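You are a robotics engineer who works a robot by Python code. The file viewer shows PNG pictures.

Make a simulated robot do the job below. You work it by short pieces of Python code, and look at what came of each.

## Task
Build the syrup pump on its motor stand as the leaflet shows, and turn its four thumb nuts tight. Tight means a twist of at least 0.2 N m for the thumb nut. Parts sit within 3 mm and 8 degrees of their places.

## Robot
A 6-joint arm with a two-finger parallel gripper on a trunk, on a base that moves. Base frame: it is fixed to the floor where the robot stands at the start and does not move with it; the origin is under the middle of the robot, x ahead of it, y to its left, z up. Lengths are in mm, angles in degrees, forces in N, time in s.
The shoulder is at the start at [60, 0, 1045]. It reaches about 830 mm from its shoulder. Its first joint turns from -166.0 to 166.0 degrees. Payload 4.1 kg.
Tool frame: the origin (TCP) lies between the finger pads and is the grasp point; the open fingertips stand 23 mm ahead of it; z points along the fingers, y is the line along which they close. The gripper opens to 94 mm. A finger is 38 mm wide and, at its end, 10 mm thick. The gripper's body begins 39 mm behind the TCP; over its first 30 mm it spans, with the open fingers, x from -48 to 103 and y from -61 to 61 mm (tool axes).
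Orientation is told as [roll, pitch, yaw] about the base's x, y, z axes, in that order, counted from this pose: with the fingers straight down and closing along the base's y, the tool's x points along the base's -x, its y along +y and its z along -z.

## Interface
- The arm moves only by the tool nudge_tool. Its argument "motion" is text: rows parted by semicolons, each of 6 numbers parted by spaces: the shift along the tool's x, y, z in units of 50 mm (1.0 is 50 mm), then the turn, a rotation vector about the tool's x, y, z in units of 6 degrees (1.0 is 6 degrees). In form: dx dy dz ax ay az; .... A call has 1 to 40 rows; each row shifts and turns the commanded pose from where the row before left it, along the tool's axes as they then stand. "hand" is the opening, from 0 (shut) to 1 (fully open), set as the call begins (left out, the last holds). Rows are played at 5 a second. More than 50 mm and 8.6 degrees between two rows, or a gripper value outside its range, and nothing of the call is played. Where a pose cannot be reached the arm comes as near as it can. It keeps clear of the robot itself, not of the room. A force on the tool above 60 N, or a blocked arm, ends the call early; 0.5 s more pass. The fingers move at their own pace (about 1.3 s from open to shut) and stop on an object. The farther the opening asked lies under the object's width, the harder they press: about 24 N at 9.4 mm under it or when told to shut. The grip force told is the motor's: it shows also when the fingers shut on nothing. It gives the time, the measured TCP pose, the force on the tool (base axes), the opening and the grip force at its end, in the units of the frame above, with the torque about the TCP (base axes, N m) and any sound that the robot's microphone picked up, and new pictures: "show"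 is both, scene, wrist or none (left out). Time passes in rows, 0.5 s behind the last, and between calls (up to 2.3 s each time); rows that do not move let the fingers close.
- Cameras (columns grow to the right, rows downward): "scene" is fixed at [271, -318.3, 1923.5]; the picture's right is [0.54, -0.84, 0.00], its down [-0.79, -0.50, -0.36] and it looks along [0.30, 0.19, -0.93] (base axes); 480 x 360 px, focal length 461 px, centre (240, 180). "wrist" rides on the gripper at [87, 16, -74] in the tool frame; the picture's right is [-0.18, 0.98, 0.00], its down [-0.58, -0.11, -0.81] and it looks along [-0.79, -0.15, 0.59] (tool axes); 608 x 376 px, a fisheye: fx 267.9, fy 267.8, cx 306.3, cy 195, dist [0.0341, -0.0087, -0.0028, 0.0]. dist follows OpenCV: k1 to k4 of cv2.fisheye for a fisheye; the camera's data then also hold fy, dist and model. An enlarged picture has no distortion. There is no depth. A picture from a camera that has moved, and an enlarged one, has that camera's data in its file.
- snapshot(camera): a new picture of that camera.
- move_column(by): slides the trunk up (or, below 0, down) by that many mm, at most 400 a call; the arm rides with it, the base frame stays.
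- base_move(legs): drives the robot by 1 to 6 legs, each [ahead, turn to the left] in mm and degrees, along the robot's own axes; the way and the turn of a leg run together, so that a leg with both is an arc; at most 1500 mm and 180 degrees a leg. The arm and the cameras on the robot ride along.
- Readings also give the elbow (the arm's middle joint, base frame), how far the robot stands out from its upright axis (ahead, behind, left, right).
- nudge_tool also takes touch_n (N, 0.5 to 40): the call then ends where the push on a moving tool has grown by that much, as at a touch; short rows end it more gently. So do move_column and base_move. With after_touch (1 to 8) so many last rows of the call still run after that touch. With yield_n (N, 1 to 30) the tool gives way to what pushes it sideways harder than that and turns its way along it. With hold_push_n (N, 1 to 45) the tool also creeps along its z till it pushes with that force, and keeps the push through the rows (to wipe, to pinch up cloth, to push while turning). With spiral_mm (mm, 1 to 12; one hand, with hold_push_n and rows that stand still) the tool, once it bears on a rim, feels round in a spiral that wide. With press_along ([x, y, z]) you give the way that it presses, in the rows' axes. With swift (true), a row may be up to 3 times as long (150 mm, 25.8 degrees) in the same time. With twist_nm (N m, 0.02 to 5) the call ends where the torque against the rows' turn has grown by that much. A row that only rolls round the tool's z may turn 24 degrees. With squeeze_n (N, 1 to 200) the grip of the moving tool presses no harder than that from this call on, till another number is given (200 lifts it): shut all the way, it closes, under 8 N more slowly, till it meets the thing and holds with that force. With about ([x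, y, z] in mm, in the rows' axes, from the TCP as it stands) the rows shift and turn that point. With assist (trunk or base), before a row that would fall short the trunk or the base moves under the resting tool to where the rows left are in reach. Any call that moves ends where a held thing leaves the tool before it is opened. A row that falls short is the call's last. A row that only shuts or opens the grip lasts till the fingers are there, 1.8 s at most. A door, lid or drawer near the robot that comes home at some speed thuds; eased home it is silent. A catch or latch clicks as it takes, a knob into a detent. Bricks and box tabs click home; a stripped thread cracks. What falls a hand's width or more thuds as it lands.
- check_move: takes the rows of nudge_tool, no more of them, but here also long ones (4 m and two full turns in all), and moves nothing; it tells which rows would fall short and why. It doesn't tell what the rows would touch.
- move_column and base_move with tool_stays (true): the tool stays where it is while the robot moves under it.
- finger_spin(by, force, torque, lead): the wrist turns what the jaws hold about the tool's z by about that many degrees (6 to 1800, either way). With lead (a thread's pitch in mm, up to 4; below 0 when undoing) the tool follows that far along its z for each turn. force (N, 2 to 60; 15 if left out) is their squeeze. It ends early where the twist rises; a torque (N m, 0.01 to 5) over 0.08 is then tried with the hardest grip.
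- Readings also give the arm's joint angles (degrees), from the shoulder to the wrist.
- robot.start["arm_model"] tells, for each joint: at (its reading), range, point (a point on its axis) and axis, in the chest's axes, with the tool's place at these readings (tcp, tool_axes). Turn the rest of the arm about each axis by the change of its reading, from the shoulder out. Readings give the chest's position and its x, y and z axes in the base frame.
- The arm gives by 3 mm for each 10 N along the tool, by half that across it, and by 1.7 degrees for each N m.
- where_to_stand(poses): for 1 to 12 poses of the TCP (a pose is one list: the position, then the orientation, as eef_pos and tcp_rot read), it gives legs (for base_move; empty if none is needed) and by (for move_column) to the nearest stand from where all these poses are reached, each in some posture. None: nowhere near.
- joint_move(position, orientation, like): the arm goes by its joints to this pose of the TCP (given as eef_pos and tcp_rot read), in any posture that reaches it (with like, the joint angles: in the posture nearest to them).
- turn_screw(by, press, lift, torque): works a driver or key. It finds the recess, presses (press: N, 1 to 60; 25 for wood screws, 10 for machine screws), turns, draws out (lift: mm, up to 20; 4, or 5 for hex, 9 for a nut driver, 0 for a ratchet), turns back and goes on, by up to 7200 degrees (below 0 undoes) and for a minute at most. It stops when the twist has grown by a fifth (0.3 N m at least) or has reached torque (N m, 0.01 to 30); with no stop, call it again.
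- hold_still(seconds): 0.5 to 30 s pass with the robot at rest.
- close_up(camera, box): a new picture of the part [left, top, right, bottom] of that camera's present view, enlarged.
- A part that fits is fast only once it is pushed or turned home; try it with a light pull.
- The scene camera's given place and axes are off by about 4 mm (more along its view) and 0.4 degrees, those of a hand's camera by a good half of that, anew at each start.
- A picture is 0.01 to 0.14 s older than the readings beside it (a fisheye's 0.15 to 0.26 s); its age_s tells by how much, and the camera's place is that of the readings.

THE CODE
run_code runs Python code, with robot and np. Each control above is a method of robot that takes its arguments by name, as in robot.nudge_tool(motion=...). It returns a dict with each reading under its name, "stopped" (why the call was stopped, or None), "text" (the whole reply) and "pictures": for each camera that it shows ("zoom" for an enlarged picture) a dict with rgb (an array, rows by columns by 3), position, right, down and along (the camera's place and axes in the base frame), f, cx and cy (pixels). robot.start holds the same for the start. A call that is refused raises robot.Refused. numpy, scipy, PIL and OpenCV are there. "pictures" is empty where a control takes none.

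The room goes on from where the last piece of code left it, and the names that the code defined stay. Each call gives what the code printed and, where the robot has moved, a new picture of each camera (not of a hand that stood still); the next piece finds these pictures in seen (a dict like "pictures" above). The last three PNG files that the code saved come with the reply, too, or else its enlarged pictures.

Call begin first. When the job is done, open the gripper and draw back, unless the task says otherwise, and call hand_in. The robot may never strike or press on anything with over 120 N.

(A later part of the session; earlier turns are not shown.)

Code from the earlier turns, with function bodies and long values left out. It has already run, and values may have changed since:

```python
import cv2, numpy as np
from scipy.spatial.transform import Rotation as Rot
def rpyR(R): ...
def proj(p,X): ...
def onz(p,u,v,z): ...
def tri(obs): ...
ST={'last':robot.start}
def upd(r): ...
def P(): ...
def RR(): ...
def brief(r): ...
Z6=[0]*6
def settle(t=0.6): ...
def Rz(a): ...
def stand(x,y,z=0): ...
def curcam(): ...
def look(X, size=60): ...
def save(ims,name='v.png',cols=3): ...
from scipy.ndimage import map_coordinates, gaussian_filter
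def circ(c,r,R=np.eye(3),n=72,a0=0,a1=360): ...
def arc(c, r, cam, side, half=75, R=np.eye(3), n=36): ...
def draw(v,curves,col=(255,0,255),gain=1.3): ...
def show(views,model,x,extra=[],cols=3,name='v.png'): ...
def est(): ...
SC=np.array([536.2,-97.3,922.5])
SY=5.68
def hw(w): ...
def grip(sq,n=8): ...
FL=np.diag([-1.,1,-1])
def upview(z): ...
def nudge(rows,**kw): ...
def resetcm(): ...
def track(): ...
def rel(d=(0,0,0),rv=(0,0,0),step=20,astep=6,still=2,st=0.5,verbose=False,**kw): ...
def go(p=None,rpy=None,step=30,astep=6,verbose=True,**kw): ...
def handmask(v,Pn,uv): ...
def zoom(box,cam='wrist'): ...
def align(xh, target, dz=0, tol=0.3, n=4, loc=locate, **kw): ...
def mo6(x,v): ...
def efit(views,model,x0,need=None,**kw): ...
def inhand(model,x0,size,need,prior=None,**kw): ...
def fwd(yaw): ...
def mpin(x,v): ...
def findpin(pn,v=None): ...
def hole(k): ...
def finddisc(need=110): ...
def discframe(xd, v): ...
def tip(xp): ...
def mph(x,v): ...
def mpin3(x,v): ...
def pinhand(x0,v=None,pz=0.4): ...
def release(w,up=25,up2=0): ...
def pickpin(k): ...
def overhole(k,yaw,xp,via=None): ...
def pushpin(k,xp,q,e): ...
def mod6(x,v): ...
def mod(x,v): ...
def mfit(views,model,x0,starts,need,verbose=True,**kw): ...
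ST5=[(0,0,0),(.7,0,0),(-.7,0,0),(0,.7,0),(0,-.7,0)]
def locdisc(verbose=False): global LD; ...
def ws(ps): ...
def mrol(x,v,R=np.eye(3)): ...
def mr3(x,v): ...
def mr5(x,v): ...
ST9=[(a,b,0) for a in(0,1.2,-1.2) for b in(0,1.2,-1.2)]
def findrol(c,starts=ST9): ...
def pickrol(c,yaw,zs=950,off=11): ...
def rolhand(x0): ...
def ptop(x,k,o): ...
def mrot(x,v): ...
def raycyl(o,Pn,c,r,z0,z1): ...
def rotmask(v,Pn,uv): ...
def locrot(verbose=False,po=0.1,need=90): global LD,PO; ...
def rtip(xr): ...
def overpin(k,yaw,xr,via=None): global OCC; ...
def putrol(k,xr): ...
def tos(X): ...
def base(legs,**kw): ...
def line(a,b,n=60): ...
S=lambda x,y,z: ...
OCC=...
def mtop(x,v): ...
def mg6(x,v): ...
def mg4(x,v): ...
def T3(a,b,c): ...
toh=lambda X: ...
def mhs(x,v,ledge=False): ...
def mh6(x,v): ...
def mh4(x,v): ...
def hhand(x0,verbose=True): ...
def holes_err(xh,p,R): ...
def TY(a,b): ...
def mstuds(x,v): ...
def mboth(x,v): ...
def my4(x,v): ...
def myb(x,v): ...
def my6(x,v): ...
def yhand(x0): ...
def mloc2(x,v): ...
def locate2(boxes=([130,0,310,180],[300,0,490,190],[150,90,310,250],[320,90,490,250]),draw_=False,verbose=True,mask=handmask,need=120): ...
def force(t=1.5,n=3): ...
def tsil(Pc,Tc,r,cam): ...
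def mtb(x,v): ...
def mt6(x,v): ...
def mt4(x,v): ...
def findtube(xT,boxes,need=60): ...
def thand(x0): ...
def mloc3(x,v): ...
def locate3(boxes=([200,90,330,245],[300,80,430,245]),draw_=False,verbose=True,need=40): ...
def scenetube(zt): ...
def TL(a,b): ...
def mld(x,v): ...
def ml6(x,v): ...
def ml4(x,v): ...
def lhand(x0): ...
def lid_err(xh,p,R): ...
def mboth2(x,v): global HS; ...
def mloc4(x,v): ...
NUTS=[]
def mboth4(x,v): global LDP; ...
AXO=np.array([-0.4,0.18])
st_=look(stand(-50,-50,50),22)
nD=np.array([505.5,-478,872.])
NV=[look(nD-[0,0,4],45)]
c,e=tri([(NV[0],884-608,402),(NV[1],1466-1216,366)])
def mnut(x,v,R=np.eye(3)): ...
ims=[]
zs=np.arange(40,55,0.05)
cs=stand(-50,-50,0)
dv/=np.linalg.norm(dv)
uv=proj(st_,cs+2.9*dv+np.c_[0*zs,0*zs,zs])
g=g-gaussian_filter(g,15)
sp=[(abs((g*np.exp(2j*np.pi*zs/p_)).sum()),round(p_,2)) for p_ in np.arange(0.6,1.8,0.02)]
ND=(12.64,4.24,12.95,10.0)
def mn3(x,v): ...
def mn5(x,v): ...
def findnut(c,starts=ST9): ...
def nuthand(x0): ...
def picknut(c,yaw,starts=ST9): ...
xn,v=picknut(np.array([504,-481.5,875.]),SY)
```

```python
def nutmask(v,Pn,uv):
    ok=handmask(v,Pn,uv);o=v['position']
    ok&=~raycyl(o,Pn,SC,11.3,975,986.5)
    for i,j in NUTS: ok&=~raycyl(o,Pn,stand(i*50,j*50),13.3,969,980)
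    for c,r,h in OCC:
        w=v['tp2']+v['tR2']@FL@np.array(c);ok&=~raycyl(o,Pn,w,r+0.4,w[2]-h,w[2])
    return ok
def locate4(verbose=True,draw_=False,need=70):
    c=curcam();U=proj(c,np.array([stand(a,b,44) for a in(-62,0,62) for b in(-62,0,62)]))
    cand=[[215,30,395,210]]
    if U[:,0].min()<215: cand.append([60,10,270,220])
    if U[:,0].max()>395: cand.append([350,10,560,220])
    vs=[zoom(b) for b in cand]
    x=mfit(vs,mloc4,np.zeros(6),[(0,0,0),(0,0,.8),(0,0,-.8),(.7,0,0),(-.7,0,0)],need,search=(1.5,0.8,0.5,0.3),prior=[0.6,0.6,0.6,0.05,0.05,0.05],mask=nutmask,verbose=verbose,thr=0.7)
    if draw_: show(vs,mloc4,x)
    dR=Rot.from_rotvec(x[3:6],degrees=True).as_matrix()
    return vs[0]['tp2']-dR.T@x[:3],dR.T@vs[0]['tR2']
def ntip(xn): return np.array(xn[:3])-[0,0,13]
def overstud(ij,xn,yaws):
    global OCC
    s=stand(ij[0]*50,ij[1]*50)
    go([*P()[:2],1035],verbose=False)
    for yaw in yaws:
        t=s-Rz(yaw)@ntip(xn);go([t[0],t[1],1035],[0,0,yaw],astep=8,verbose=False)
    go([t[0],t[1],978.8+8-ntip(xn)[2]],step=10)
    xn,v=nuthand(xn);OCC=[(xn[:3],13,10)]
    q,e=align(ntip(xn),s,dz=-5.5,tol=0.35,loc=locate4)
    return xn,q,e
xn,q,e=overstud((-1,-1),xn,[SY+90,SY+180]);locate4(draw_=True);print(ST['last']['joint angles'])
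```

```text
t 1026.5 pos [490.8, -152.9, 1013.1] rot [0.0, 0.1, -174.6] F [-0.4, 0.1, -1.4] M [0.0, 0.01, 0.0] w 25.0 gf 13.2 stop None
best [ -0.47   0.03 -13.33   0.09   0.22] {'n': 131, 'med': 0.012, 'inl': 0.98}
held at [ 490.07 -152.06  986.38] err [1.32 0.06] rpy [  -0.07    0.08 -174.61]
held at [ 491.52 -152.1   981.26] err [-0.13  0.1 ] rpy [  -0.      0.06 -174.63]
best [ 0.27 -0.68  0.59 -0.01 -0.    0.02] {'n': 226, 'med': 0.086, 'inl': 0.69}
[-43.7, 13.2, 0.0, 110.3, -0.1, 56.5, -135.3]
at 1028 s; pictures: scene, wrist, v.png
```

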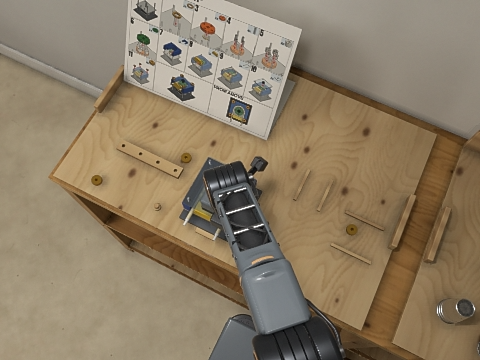

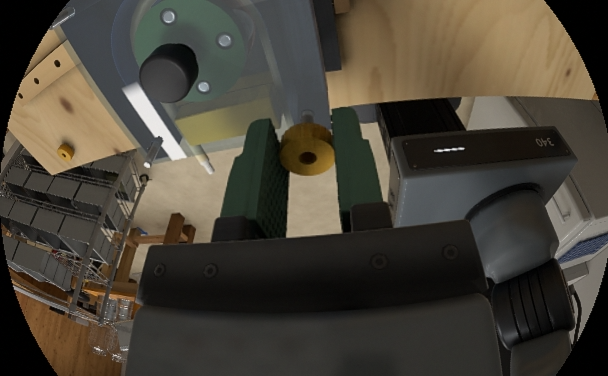

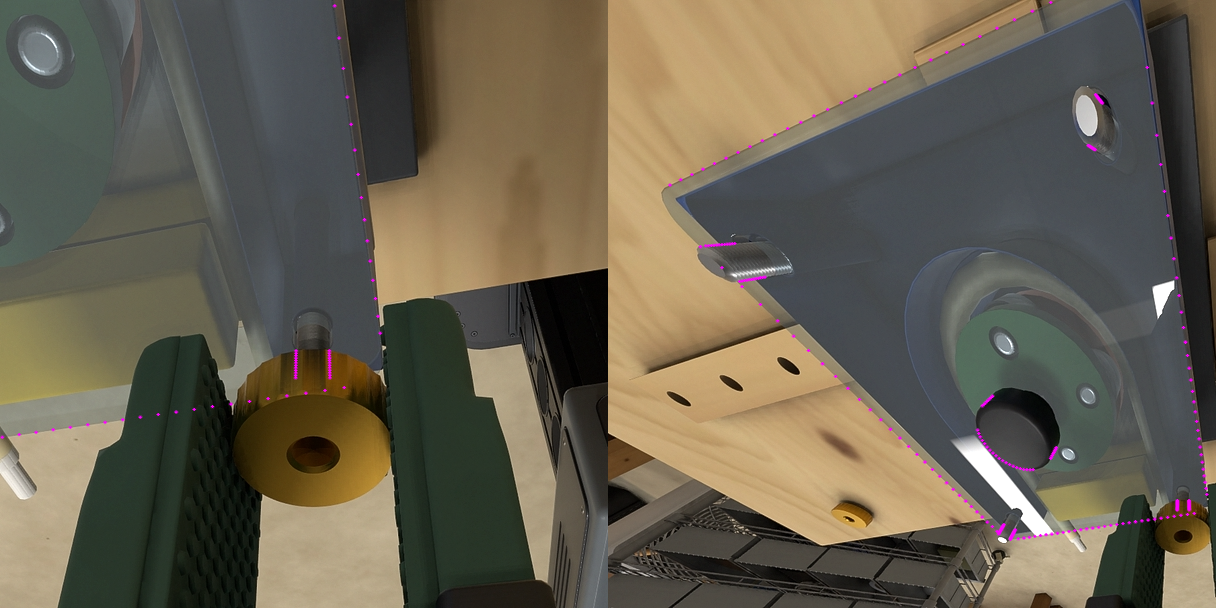

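```python
def nutpos(xn):
    p,R=locate4(verbose=False);return tos(p+R@FL@ntip(xn)),tos(est()[0]+R@FL@ntip(xn))
r=rel([e[0]*.5,e[1]*.5,-12],step=0.6,touch_n=3,still=0,verbose=True)
print(force(1,2),nutpos(xn))
xn2,v=nuthand(xn);show([v],mn5,xn2)
```

```text
t 1030.0 pos [491.7, -152.8, 1003.8] rot [0.0, 0.0, -174.6] F [-0.7, -0.2, 0.1] M [-0.01, 0.0, -0.03] w 25.0 gf 13.4 stop stopped in row 8: the force on the tool changed by as much as was asked; the commanded pose now lies on the row's line, as far along as the tool got
(array([-0.35, -0.2 , -0.15]), array([-0.01,  0.  ,  0.04])) (array([-49.97, -49.54, 977.65]), array([-50.14, -50.16, 977.48]))
best [ -0.46   0.03 -13.34   0.09   0.21] {'n': 130, 'med': 0.012, 'inl': 0.98}
at 1032 s; pictures: scene, wrist, v.png
```

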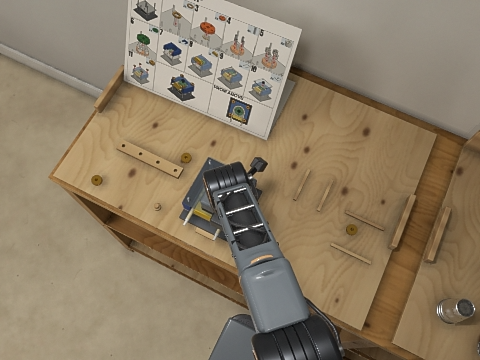

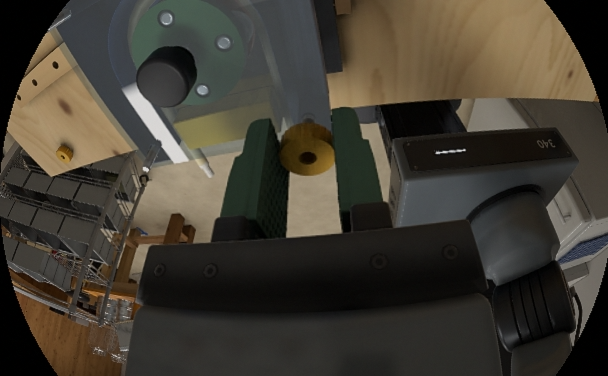

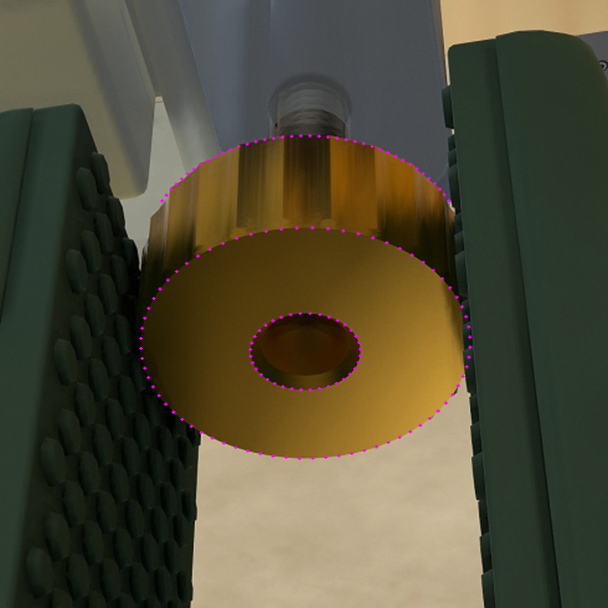

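```python
def roll(deg,per=15,**kw):
    n=int(np.ceil(abs(deg)/per));r=nudge([[0,0,0,0,0,deg/n/6]]*n+[Z6]*2,**kw);settle(0.5);resetcm();return r
r=roll(296,hold_push_n=4,twist_nm=0.15);print(r['text'])
print(force(1,2),nutpos(xn))
xn2,v=nuthand(xn);show([v],mn5,xn2)
```

```text
time: 1037.0
eef_pos: [492.2, -151.6, 997.6]
tcp_rot: [-0.2, -0.2, -110.6]
wrist_force: [-2.6, -1.7, 2.6]
mean force: [-2.9, -1.78, 3.77]
moment: [-0.02, 0.03, 0.02]
gripper_width: 25.0
grasp_force: 13.6
joint angles: [-43.7, 14.2, 0.0, 111.0, 0.1, 55.0, 160.5]
elbow: [302.9, -379.3, 1337.7]
joints allow a turn about the tool's z of: [10.0, -330.0]
trunk travel left (down, up): [-475.0, 115.0]
robot x, y, heading: [170.1, -470.8, 6.1]
stands out: [435.0, 255.0, 380.0, 268.0]
chest position: [171.2, -471.0, 1044.8]
chest axes: [[0.994, 0.1098, 0.0004], [-0.1098, 0.994, 0.0001], [-0.0004, -0.0002, 1.0]]
(array([-2.15, -0.7 ,  2.8 ]), array([0.04, 0.  , 0.04])) (array([-50.46, -50.54, 970.39]), array([-50.3 , -50.33, 970.33]))
best [ -0.31   0.01 -13.6    0.14   0.43] {'n': 130, 'med': 0.016, 'inl': 0.97}
at 1040 s; pictures: scene, wrist, v.png
```

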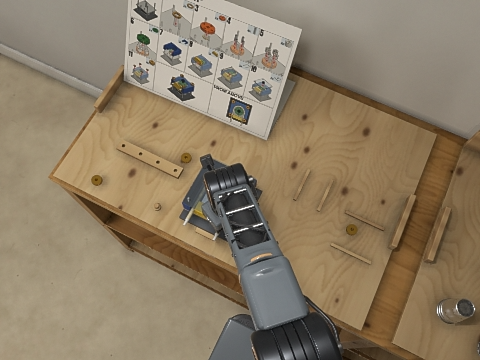

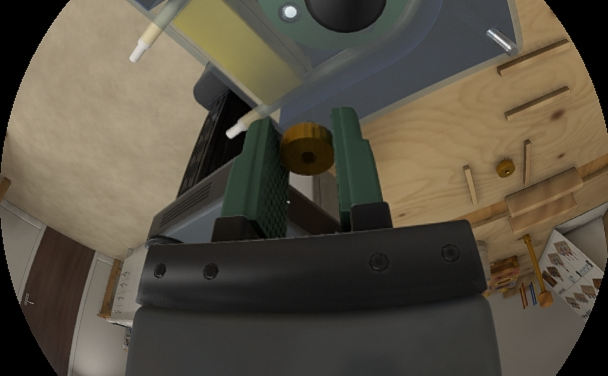

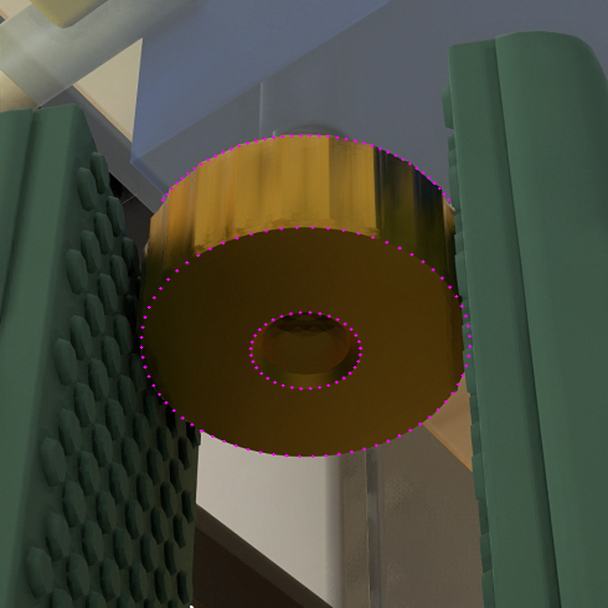

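```python
r=rel([0,0,3],step=0.5,touch_n=8,still=0,verbose=True);print(force(1,2),nutpos(xn))
xn2,v=nuthand(xn)
```

```text
t 1041.0 pos [492.1, -151.6, 997.6] rot [0.0, 0.0, -110.4] F [-2.4, -1.5, -4.5] M [0.03, 0.07, -0.03] w 25.0 gf 13.9 stop None
(array([-0.9 , -0.95, -6.5 ]), array([-0.02, -0.01, -0.04])) (array([-50.5 , -50.45, 970.36]), array([-49.78, -50.12, 971.22]))
best [ -0.33   0.04 -13.56   0.03   0.26] {'n': 131, 'med': 0.015, 'inl': 0.97}
at 1044 s; pictures: scene, wrist, 1862_zoom.png, 1863_zoom.png, 1865_zoom.png
```

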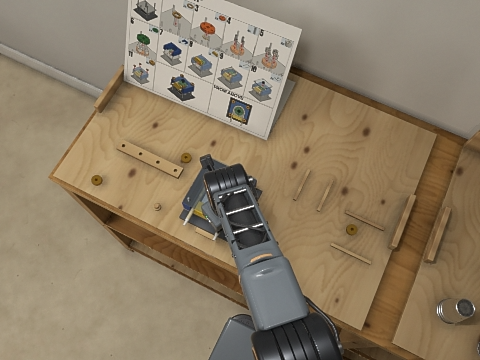

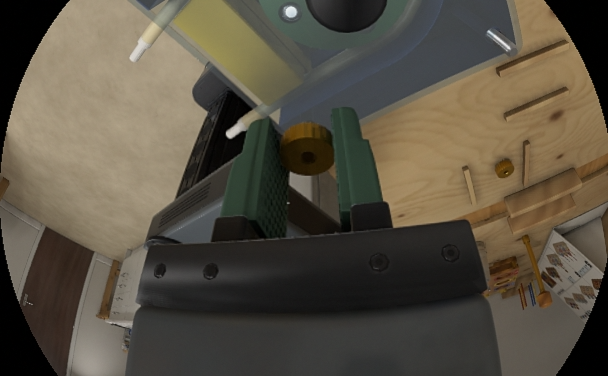

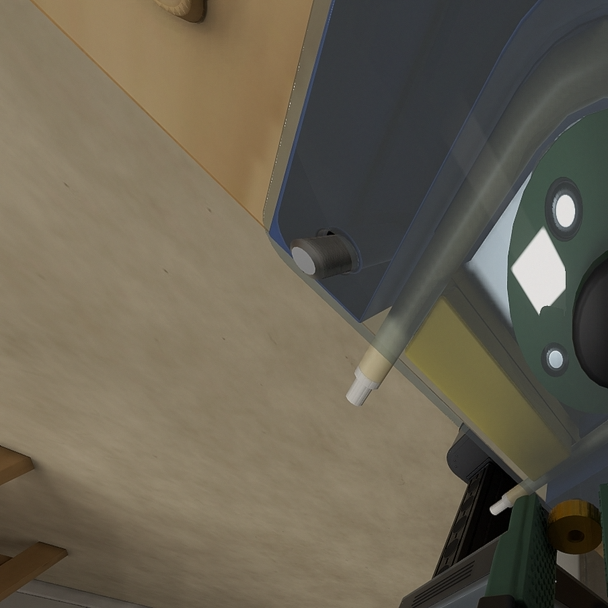

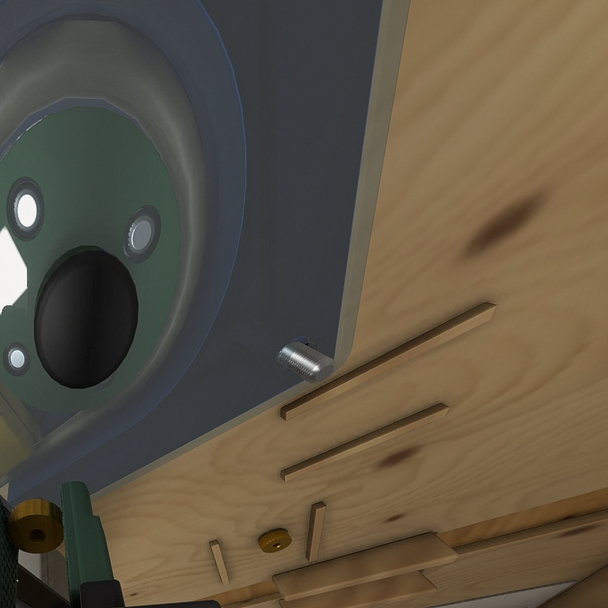

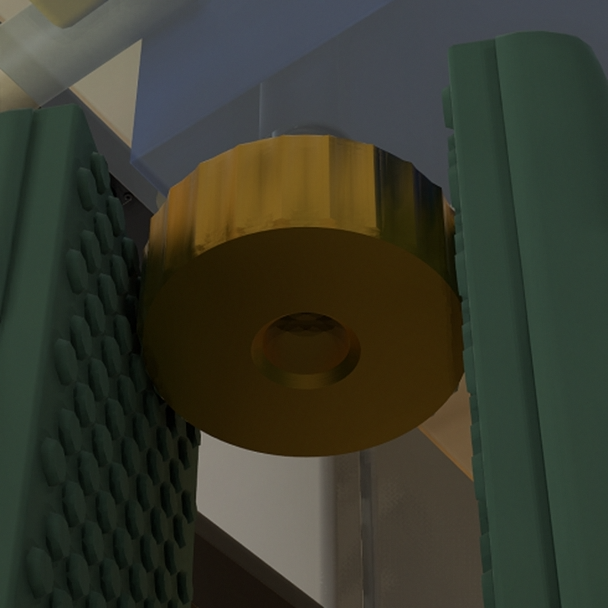

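```python
import inspect
r=rel([0,0,-2],step=1);brief(r);print(force())
print(ST['last']['text'])
r=nudge([Z6]*4,hand=hw(36));settle();brief(ST['last']);print(force())
r=roll(-160,touch_n=None) if False else roll(-160)
brief(ST['last'])
v=look(stand(-50,-50,52),60);save([v['rgb']])
```

```text
t 1044.4 pos [492.2, -151.6, 997.6] rot [0.0, -0.1, -110.4] F [-3.4, -3.0, -1.0] M [-0.09, 0.04, 0.0] w 25.0 gf 13.2 stop None
(array([-2.6 , -2.9 , -1.47]), array([-0.03,  0.06, -0.01]))
time: 1049.4
eef_pos: [492.2, -151.5, 997.6]
tcp_rot: [-0.1, -0.1, -110.4]
wrist_force: [-2.5, -3.0, -2.2]
mean force: [-2.62, -2.62, -1.4]
moment: [-0.03, 0.04, -0.04]
gripper_width: 25.0
grasp_force: 13.5
joint angles: [-43.7, 14.2, 0.0, 111.1, 0.1, 54.9, 160.4]
elbow: [303.6, -378.6, 1339.4]
trunk travel left (down, up): [-475.0, 115.0]
robot x, y, heading: [170.2, -470.8, 6.1]
stands out: [434.0, 255.0, 380.0, 268.0]
chest position: [171.3, -470.9, 1044.8]
chest axes: [[0.994, 0.1097, 0.0003], [-0.1097, 0.994, 0.0001], [-0.0003, -0.0001, 1.0]]
t 1051.4 pos [492.2, -151.4, 997.4] rot [-0.1, -0.1, -110.4] F [-0.2, 0.4, 0.5] M [0.0, 0.0, 0.03] w 35.9 gf 0.0 stop None
(array([0.03, 0.23, 0.03]), array([-0.02, -0.  ,  0.02]))
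t 1059.1 pos [491.3, -151.5, 997.0] rot [0.2, 0.2, 49.7] F [0.7, -0.2, -0.5] M [0.01, -0.02, 0.01] w 35.9 gf 0.1 stop None
at 1059 s; pictures: scene, wrist, v.png
```

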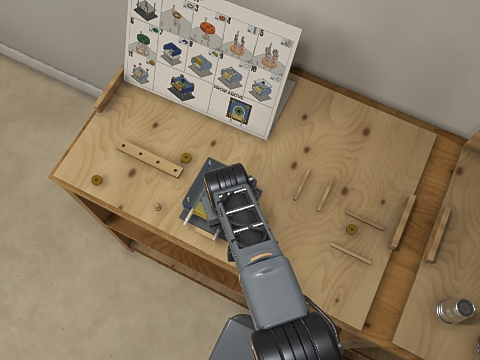

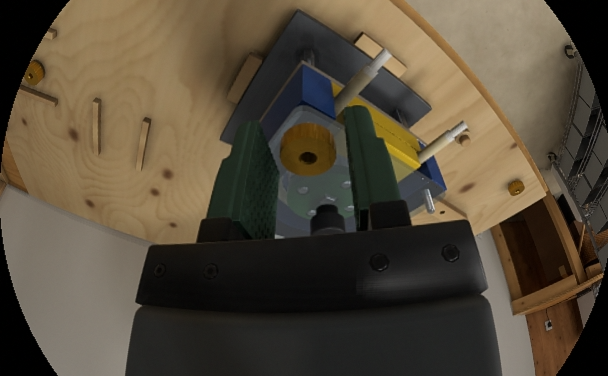

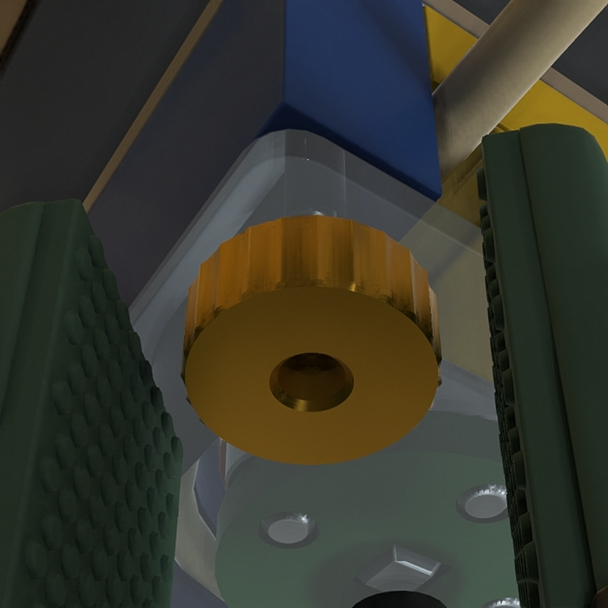

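```python
def nutat(c,starts=ST5,pz=2):
    v=look(c-[0,0,4],46)
    x=mfit([v],mn3,list(c),starts,80,prior=[3,3,pz],search=(1.2,0.6,0.3,0.15),thr=0.4,mask=handmask)
    o=FL@(v['tR2'].T@(x-v['tp2']))
    return x,o,v
s=stand(-50,-50)
x,o,v=nutat(np.array([s[0],s[1],983.4]));print(s,x,o,v['tp2'])
show([v],mn3,x)
```

```text
best [ 491.42 -150.84  983.64] {'n': 148, 'med': 0.018, 'inl': 0.99}
[ 491.39 -152.    922.5 ] [ 491.42 -150.84  983.64] [ -0.01   0.09 -13.64] [ 491.55 -150.89  997.27]
at 1059 s; pictures: v.png
```

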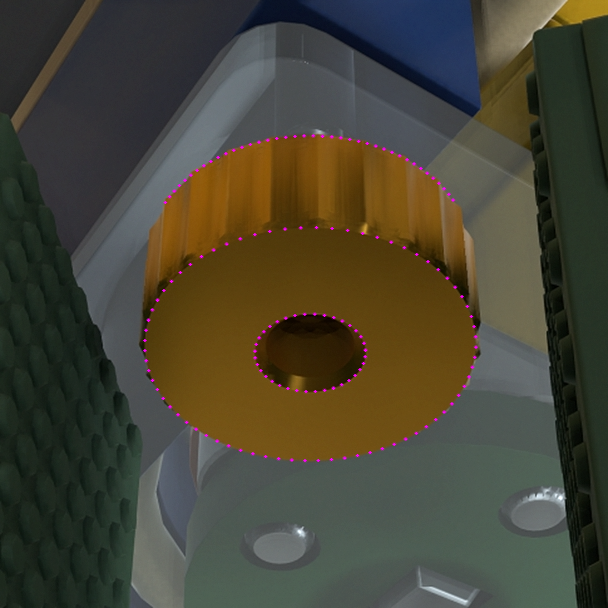

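```python
def spin(by,force=15,torque=0.3,lead=1.0):
    r=upd(robot.finger_spin(by=by,force=force,torque=torque,lead=lead));print(r['text']);settle();resetcm();return r
r=spin(720)
x,o,v=nutat(np.array([s[0],s[1]+1,981.6]));print(x,o,v['tp2'])
show([v],mn3,x)
```

```text
time: 1105.8
eef_pos: [492.4, -152.4, 996.4]
tcp_rot: [0.4, -0.5, 49.4]
wrist_force: [-0.4, 0.6, 0.4]
mean force: [-0.23, -0.01, 0.0]
moment: [0.02, 0.0, -0.01]
gripper_width: 39.2
grasp_force: 0.0
joint angles: [-43.6, 14.1, 0.0, 111.6, 0.5, 53.8, 0.3]
elbow: [302.2, -378.2, 1338.7]
trunk travel left (down, up): [-475.0, 115.0]
robot x, y, heading: [170.2, -470.8, 6.1]
stands out: [410.0, 255.0, 335.0, 268.0]
chest position: [171.5, -470.7, 1044.9]
chest axes: [[0.994, 0.1097, 0.0], [-0.1097, 0.994, -0.0001], [0.0, 0.0001, 1.0]]
fingers rolled: 720.0
strokes: 6
best [ 492.38 -151.87  982.05] {'n': 148, 'med': 0.017, 'inl': 0.99}
[ 492.38 -151.87  982.05] [ -0.06  -0.01 -13.18] [ 492.42 -151.96  995.23]
at 1106 s; pictures: scene, wrist, v.png
```

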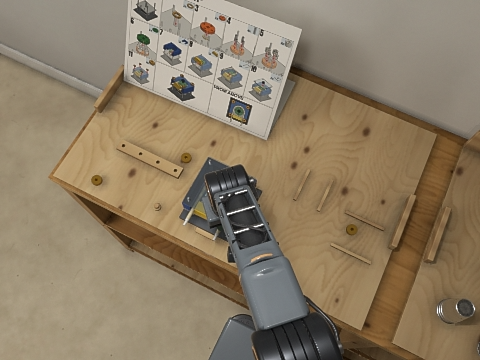

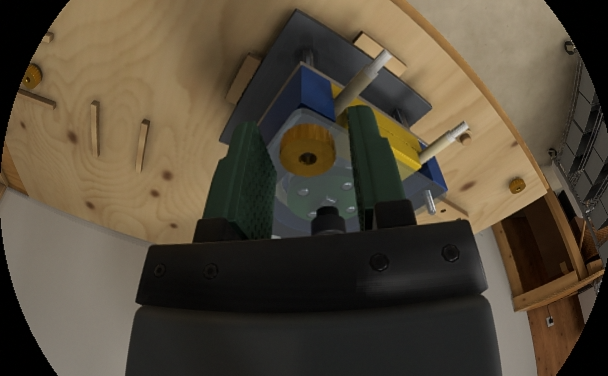

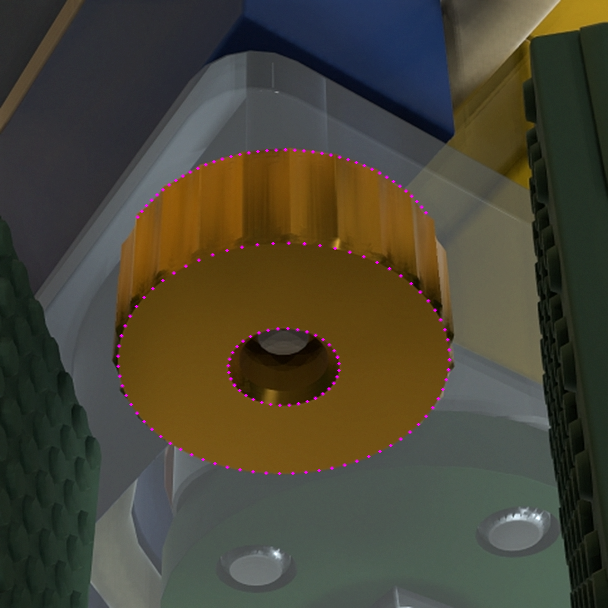

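```python
r=spin(1200)
x,o,v=nutat(np.array([s[0]+1,s[1],979.6]));print(x,o,v['tp2'])
show([v],mn3,x)
```

```text
time: 1151.5
eef_pos: [492.5, -151.9, 991.9]
tcp_rot: [0.5, -0.8, 57.3]
wrist_force: [-0.4, -0.1, 0.0]
mean force: [0.09, -0.11, 0.08]
moment: [-0.03, -0.02, 0.01]
gripper_width: 40.0
grasp_force: 0.1
joint angles: [-43.5, 14.3, 0.0, 111.8, 0.7, 53.3, -7.9]
elbow: [299.9, -378.9, 1340.1]
trunk travel left (down, up): [-475.0, 115.0]
robot x, y, heading: [170.2, -470.8, 6.1]
stands out: [410.0, 255.0, 335.0, 268.0]
chest position: [171.5, -470.7, 1044.9]
chest axes: [[0.994, 0.1097, 0.0], [-0.1097, 0.994, -0.0001], [0.0, 0.0001, 1.0]]
fingers rolled: 513.0
strokes: 6
stopped: it turns too hard, or the strokes slip, at about 0.22 N m
best [ 492.12 -151.43  980.02] {'n': 148, 'med': 0.016, 'inl': 0.99}
[ 492.12 -151.43  980.02] [ -0.01  -0.04 -12.4 ] [ 492.09 -151.59  992.41]
at 1152 s; pictures: scene, wrist, v.png
```

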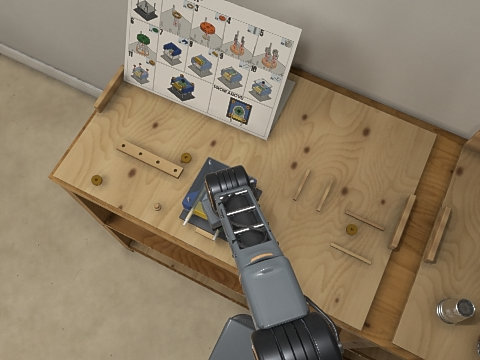

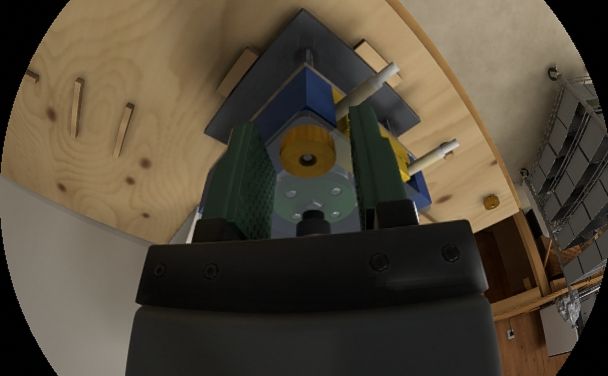

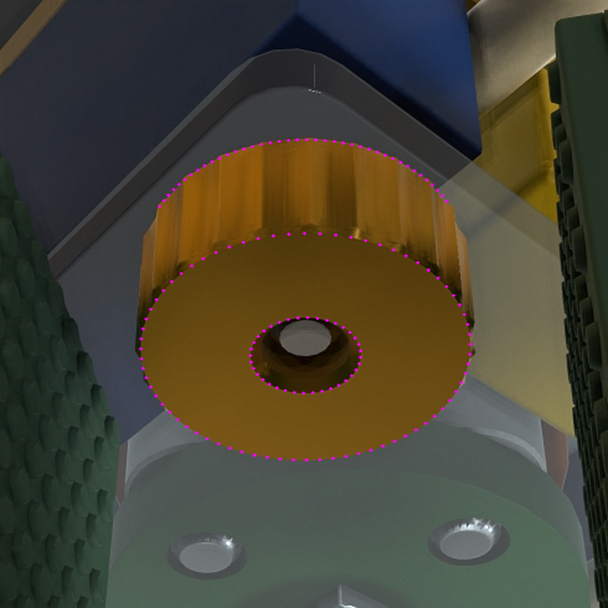

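```python
def tighten(target=0.3,maxdeg=60,step=3):
    f0,m0=force(1.0,4)
    r=nudge([Z6]*2,hand=0,squeeze_n=200);r=settle(1.5);brief(r)
    y0=rpyR(RR())[2];tot=0;best=0
    while tot<maxdeg:
        r=nudge([[0,0,0,0,0,step/6]]+[Z6]*1);tot+=step
        f,m=force(0.5,4);tz=m[2]-m0[2]
        print(tot,'yaw',round(rpyR(RR())[2]-y0,1),'F',f-f0,'M',m-m0,'w',ST['last']['gripper_width'],ST['last']['grasp_force'],ST['last'].get('sound'))
        best=max(best,tz)
        if tz>=target: break
    return best
go(None,[0,0,57.3],verbose=True)
x,o,v=nutat(x);print(x,o)
```

```text
t 1153.3 pos [492.6, -151.5, 991.8] rot [0.2, 0.1, 56.8] F [-0.7, -0.1, 0.6] M [0.01, -0.01, -0.02] w 40.0 gf 0.0 stop None
best [ 492.23 -151.19  979.55] {'n': 148, 'med': 0.016, 'inl': 0.99}
[ 492.23 -151.19  979.55] [ -0.25  -0.17 -12.27]
at 1153 s; pictures: scene, wrist, 1896_zoom.png
```

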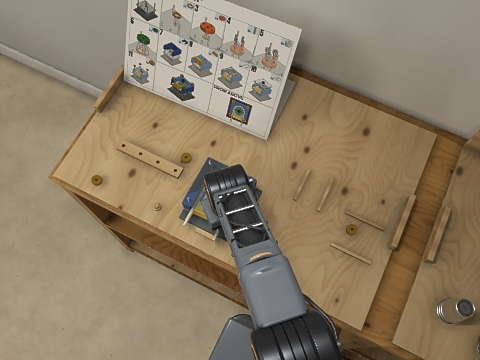

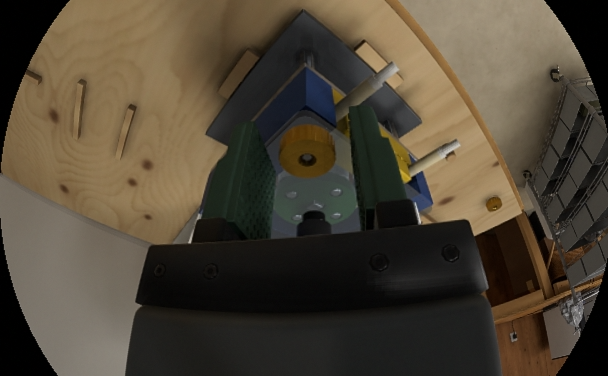

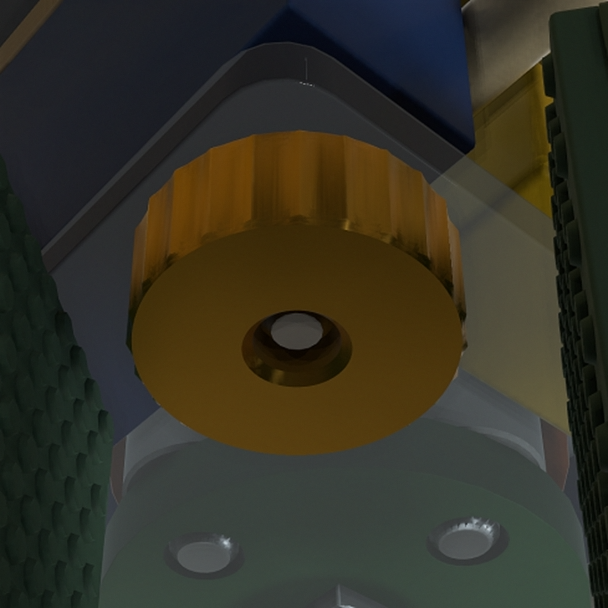

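```python
b=tighten(0.3,30)
v=look(x-[0,0,4],46);save([v['rgb']])
```

```text
t 1160.4 pos [492.5, -151.7, 991.8] rot [-0.1, 0.2, 56.8] F [-0.7, -0.1, -1.4] M [-0.03, 0.01, 0.02] w 24.8 gf 23.7 stop None
3 yaw -2.7 F [-0.12 -0.78  0.07] M [-0.   -0.01  0.07] w 24.8 23.9 None
6 yaw -5.3 F [-0.2  -0.45  0.23] M [ 0.01 -0.02  0.07] w 24.8 23.8 None
9 yaw -8.7 F [2.43 0.57 0.45] M [ 0.03 -0.05  0.04] w 25.1 24.5 None
12 yaw -11.4 F [ 2.02 -0.33  0.3 ] M [-0.05 -0.08  0.07] w 25.3 24.1 None
15 yaw -14.3 F [-0.53 -0.9  -0.28] M [-0.01  0.01  0.07] w 25.3 24.2 None
18 yaw -17.6 F [2.7  0.92 0.  ] M [ 0.01 -0.02  0.05] w 25.3 23.6 None
21 yaw -20.5 F [ 0.28 -0.9   2.3 ] M [0.03 0.01 0.06] w 25.2 24.2 None
24 yaw -23.5 F [ 0.25 -0.08  2.4 ] M [ 0.   -0.03  0.06] w 25.1 24.2 None
27 yaw -26.4 F [ 0.45 -0.58  2.68] M [ 0.   -0.02  0.09] w 25.1 23.9 None
30 yaw -29.3 F [ 0.53 -0.38  2.4 ] M [ 0.03 -0.02  0.08] w 25.1 24.2 None
at 1188 s; pictures: scene, wrist, v.png
```

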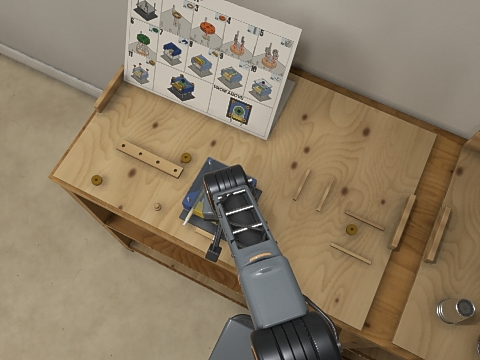

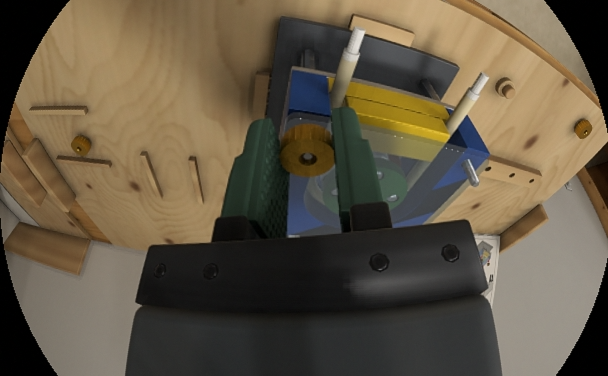

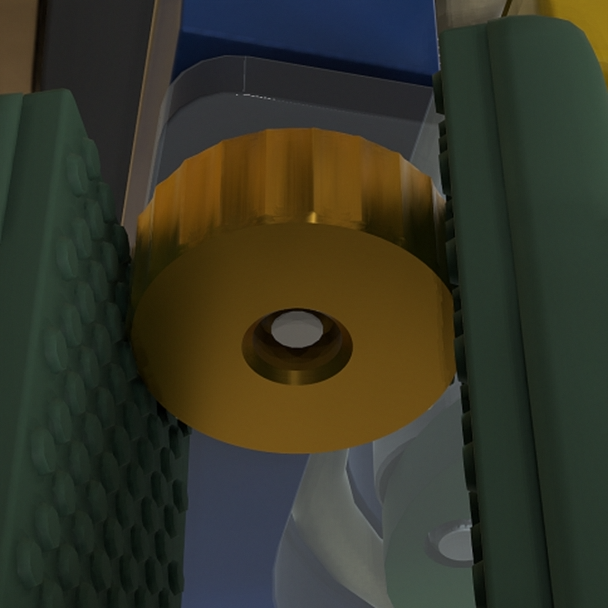

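```python
ims=[look(x-[0,0,4],34)['rgb']]
r=nudge([[0,0,0,0,0,7.5/6]]+[Z6]*1,twist_nm=0.3);print(r['text']);settle();resetcm()
ims.append(look(x-[0,0,4],34)['rgb'])
save(ims)
```

```text
time: 1188.1
eef_pos: [491.4, -152.2, 992.9]
tcp_rot: [-0.1, -0.2, 19.9]
wrist_force: [0.1, -0.6, 0.0]
moment: [0.04, -0.02, 0.18]
gripper_width: 24.7
grasp_force: 23.7
joint angles: [-43.9, 14.5, 0.0, 111.4, -0.3, 54.0, 30.5]
elbow: [307.3, -377.4, 1341.1]
joints allow a turn about the tool's z of: [140.0, -200.0]
trunk travel left (down, up): [-475.0, 115.0]
robot x, y, heading: [170.2, -470.8, 6.1]
stands out: [409.0, 255.0, 338.0, 268.0]
chest position: [171.9, -472.0, 1045.4]
chest axes: [[0.994, 0.1097, 0.0], [-0.1097, 0.994, 0.0], [0.0, 0.0, 1.0]]
at 1189 s; pictures: scene, wrist, v.png
```

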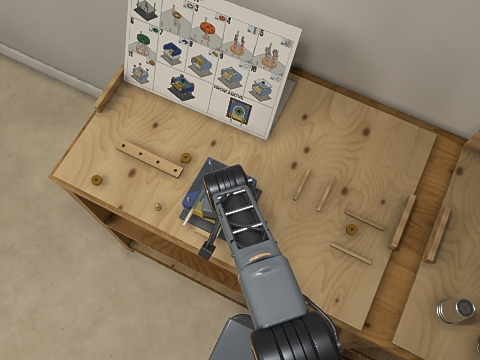

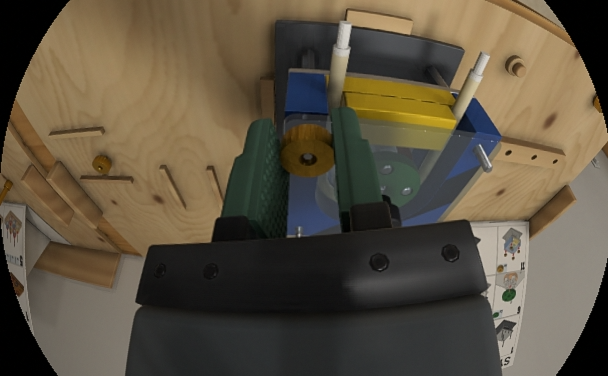

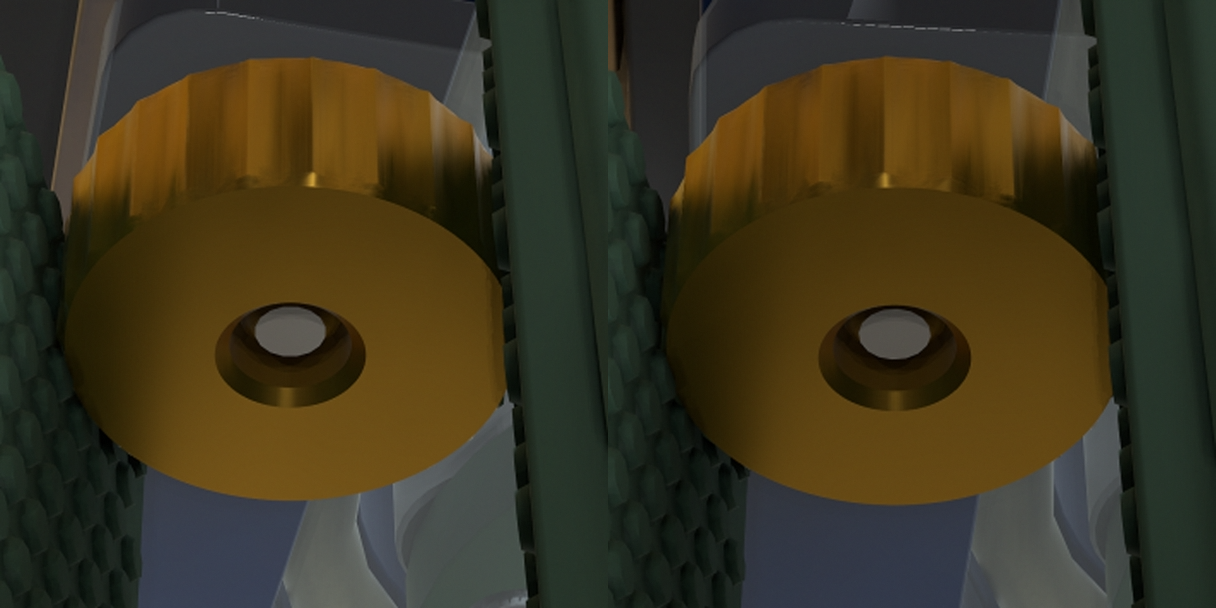

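```python
def twtest(tw,deg=24,per=3):
    f0,m0=force(1.0,3);y0=rpyR(RR())[2]
    n=int(deg/per)
    r=nudge([[0,0,0,0,0,per/6]]*n,twist_nm=tw)
    print(tw,'m0',m0,'stop:',r['stopped'],'M',r['moment'],'F',r['wrist_force'],'turned',round(r['tcp_rot'][2]-y0,1),'w',r['gripper_width'],r.get('sound'))
    ms=[settle(0.5)['moment'][2] for i in range(4)];print('   decay',ms);resetcm()
    return r
r=twtest(0.2)
r=twtest(0.25)
r=twtest(0.3)
```

```text
0.2 m0 [-0.02 -0.01  0.05] stop: None M [0.03, 0.01, 0.11] F [0.7, -0.7, 0.3] turned -23.8 w 25.2 None
   decay [0.11, 0.06, 0.07, 0.03]
0.25 m0 [ 0.02 -0.01  0.04] stop: None M [0.03, 0.03, 0.17] F [-0.6, -0.8, 0.4] turned -23.5 w 24.7 None
   decay [0.12, 0.07, 0.05, 0.06]
0.3 m0 [0.   0.02 0.07] stop: None M [-0.02, 0.0, 0.15] F [0.4, 0.1, 0.4] turned -23.8 w 25.1 None
   decay [0.06, 0.05, 0.06, 0.06]
at 1212 s; pictures: scene, wrist
```

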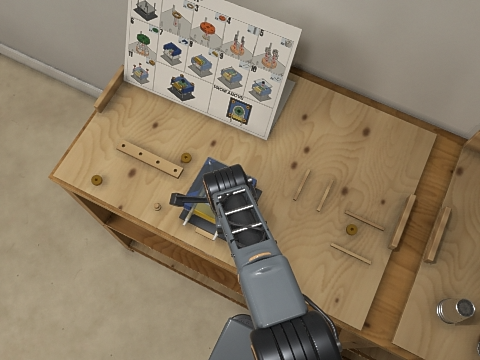

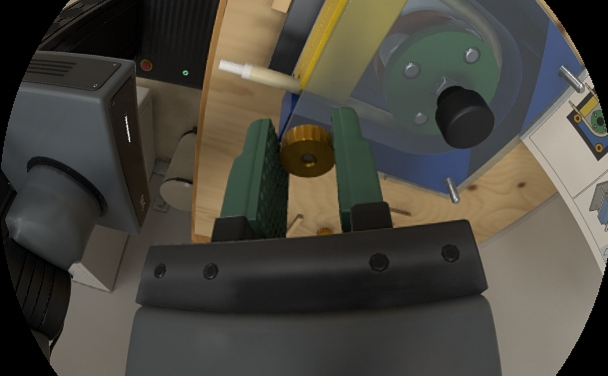

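```python
nudge([Z6]*4,hand=hw(36));settle();roll(-200);brief(ST['last'])
go(None,[0,0,rpyR(RR())[2]],verbose=False)
x,o,v=nutat(x);print(x,o)
print(force(0.5,8))
nudge([Z6]*2,hand=0,squeeze_n=200);r=settle(1.5);brief(r)
for tw in(0.1,0.13,0.16,0.19):
    r=twtest(tw,deg=18)
```

```text
t 1218.0 pos [491.8, -152.5, 991.9] rot [-0.2, 0.0, 147.6] F [0.2, 0.2, -0.2] M [0.0, 0.01, 0.01] w 36.2 gf 0.0 stop None
best [ 490.44 -152.06  979.71] {'n': 148, 'med': 0.014, 'inl': 1.0}
[ 490.44 -152.06  979.71] [  0.67  -0.25 -13.19]
(array([0.04, 0.06, 0.09]), array([-0.01, -0.01, -0.01]))
t 1225.8 pos [492.5, -153.1, 993.2] rot [0.3, -0.2, 147.5] F [-0.8, 0.1, -0.5] M [0.03, 0.02, -0.01] w 24.7 gf 24.1 stop None
0.1 m0 [ 0.01  0.01 -0.  ] stop: stopped in row 2: the torque grew by the amount asked; the commanded pose is now the measured one M [-0.01, 0.0, -0.13] F [-0.3, 0.9, 0.2] turned -1.0 w 24.7 None
   decay [0.04, 0.02, -0.01, -0.01]
0.13 m0 [ 0.02 -0.02 -0.  ] stop: stopped in row 3: the torque grew by the amount asked; the commanded pose is now the measured one M [-0.02, -0.03, -0.09] F [-0.2, 0.2, 0.1] turned -3.8 w 24.7 None
   decay [-0.04, -0.02, 0.01, -0.05]
0.16 m0 [ 0.    0.   -0.02] stop: stopped in row 3: the torque grew by the amount asked; the commanded pose is now the measured one M [-0.01, 0.01, -0.05] F [0.3, -0.8, -0.3] turned -2.0 w 24.7 None
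   decay [-0.02, -0.08, -0.04, 0.01]
0.19 m0 [ 0.   -0.03 -0.01] stop: stopped in row 3: the torque grew by the amount asked; the commanded pose is now the measured one M [-0.01, -0.01, -0.07] F [-0.5, -1.5, -0.2] turned -2.2 w 24.7 None
   decay [0.0, -0.03, -0.04, -0.02]
at 1249 s; pictures: scene, wrist, 1998_zoom.png
```

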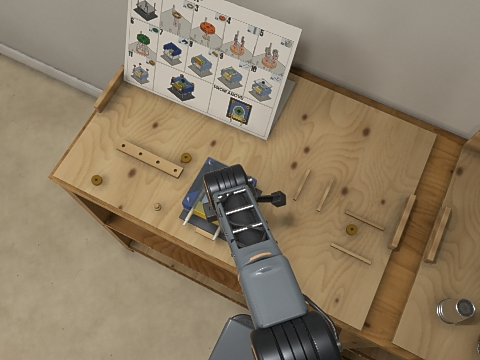

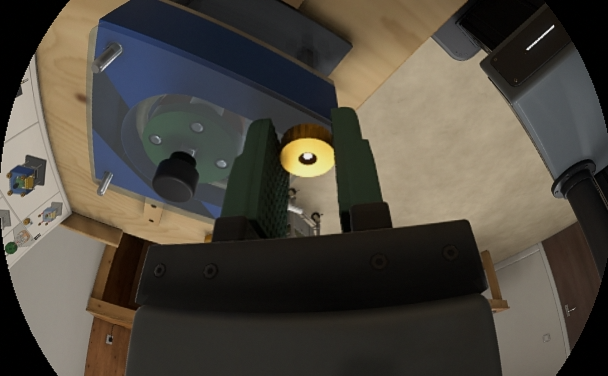

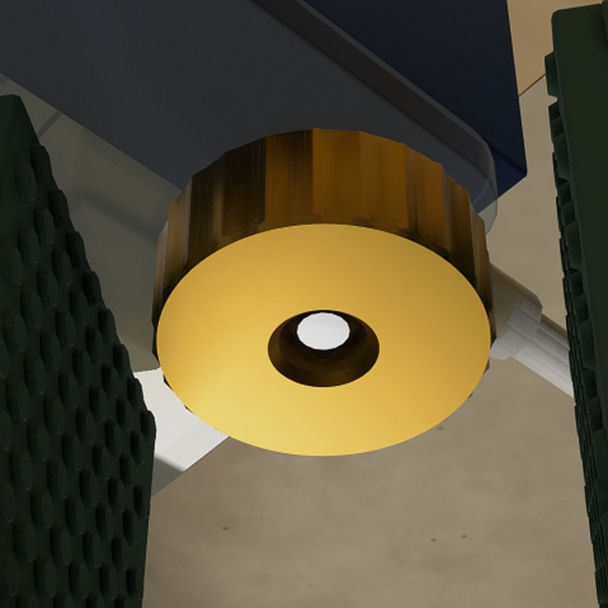

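```python
for tw in(0.22,0.25,0.28):
    r=twtest(tw,deg=24)
    if not r['stopped']: break
```

```text
0.22 m0 [-0.   -0.01 -0.01] stop: None M [0.03, -0.05, 0.12] F [0.3, -0.3, 1.0] turned -23.7 w 24.8 None
   decay [0.05, 0.05, 0.03, 0.05]
at 1257 s; pictures: scene, wrist
```

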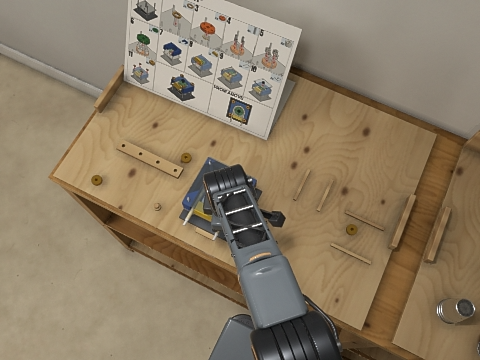

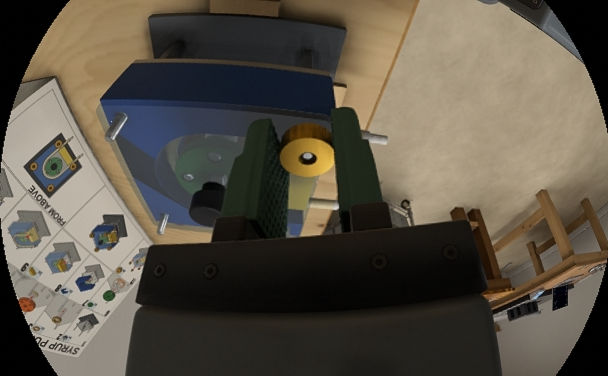

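```python
print(ST['last']['joint angles'])
nudge([Z6]*4,hand=hw(36));settle();roll(-60);brief(ST['last'])
go(None,[0,0,rpyR(RR())[2]],verbose=False)
x,o,v=nutat(x);print(x,o)
nudge([Z6]*2,hand=0,squeeze_n=200);r=settle(1.5);brief(r)
r=twtest(0.25,deg=96,per=24)
print(r['text'])
```

```text
[-43.9, 14.5, 0.0, 111.3, 0.1, 54.1, -65.2]
t 1261.2 pos [491.6, -151.6, 993.5] rot [0.2, 0.0, 175.1] F [0.2, 0.6, -0.1] M [0.01, 0.01, -0.03] w 35.9 gf 0.1 stop None
best [ 490.06 -151.65  979.91] {'n': 148, 'med': 0.02, 'inl': 0.95}
[ 490.06 -151.65  979.91] [ -0.     0.62 -13.45]
t 1264.9 pos [491.5, -152.1, 993.4] rot [0.3, 0.0, 175.1] F [1.1, -0.8, 0.0] M [-0.04, -0.01, 0.06] w 25.1 gf 24.2 stop None
0.25 m0 [-0.03 -0.01  0.04] stop: None M [0.02, -0.04, 0.14] F [2.7, 1.0, 0.7] turned -95.9 w 25.1 None
   decay [0.09, 0.07, 0.07, 0.07]
time: 1269.8
eef_pos: [492.0, -151.3, 993.2]
tcp_rot: [0.0, -0.1, 79.2]
wrist_force: [2.7, 1.0, 0.7]
moment: [0.02, -0.04, 0.14]
gripper_width: 25.1
grasp_force: 23.6
joint angles: [-43.9, 14.5, 0.0, 111.3, 0.1, 54.0, -29.1]
elbow: [304.0, -377.4, 1338.6]
joints allow a turn about the tool's z of: [200.0, -140.0]
trunk travel left (down, up): [-475.0, 115.0]
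robot x, y, heading: [170.2, -470.8, 6.1]
stands out: [410.0, 255.0, 338.0, 268.0]
chest position: [172.2, -471.9, 1045.5]
chest axes: [[0.994, 0.1096, -0.0003], [-0.1096, 0.994, -0.0002], [0.0002, 0.0002, 1.0]]
at 1272 s; pictures: scene, wrist, 2064_zoom.png
```

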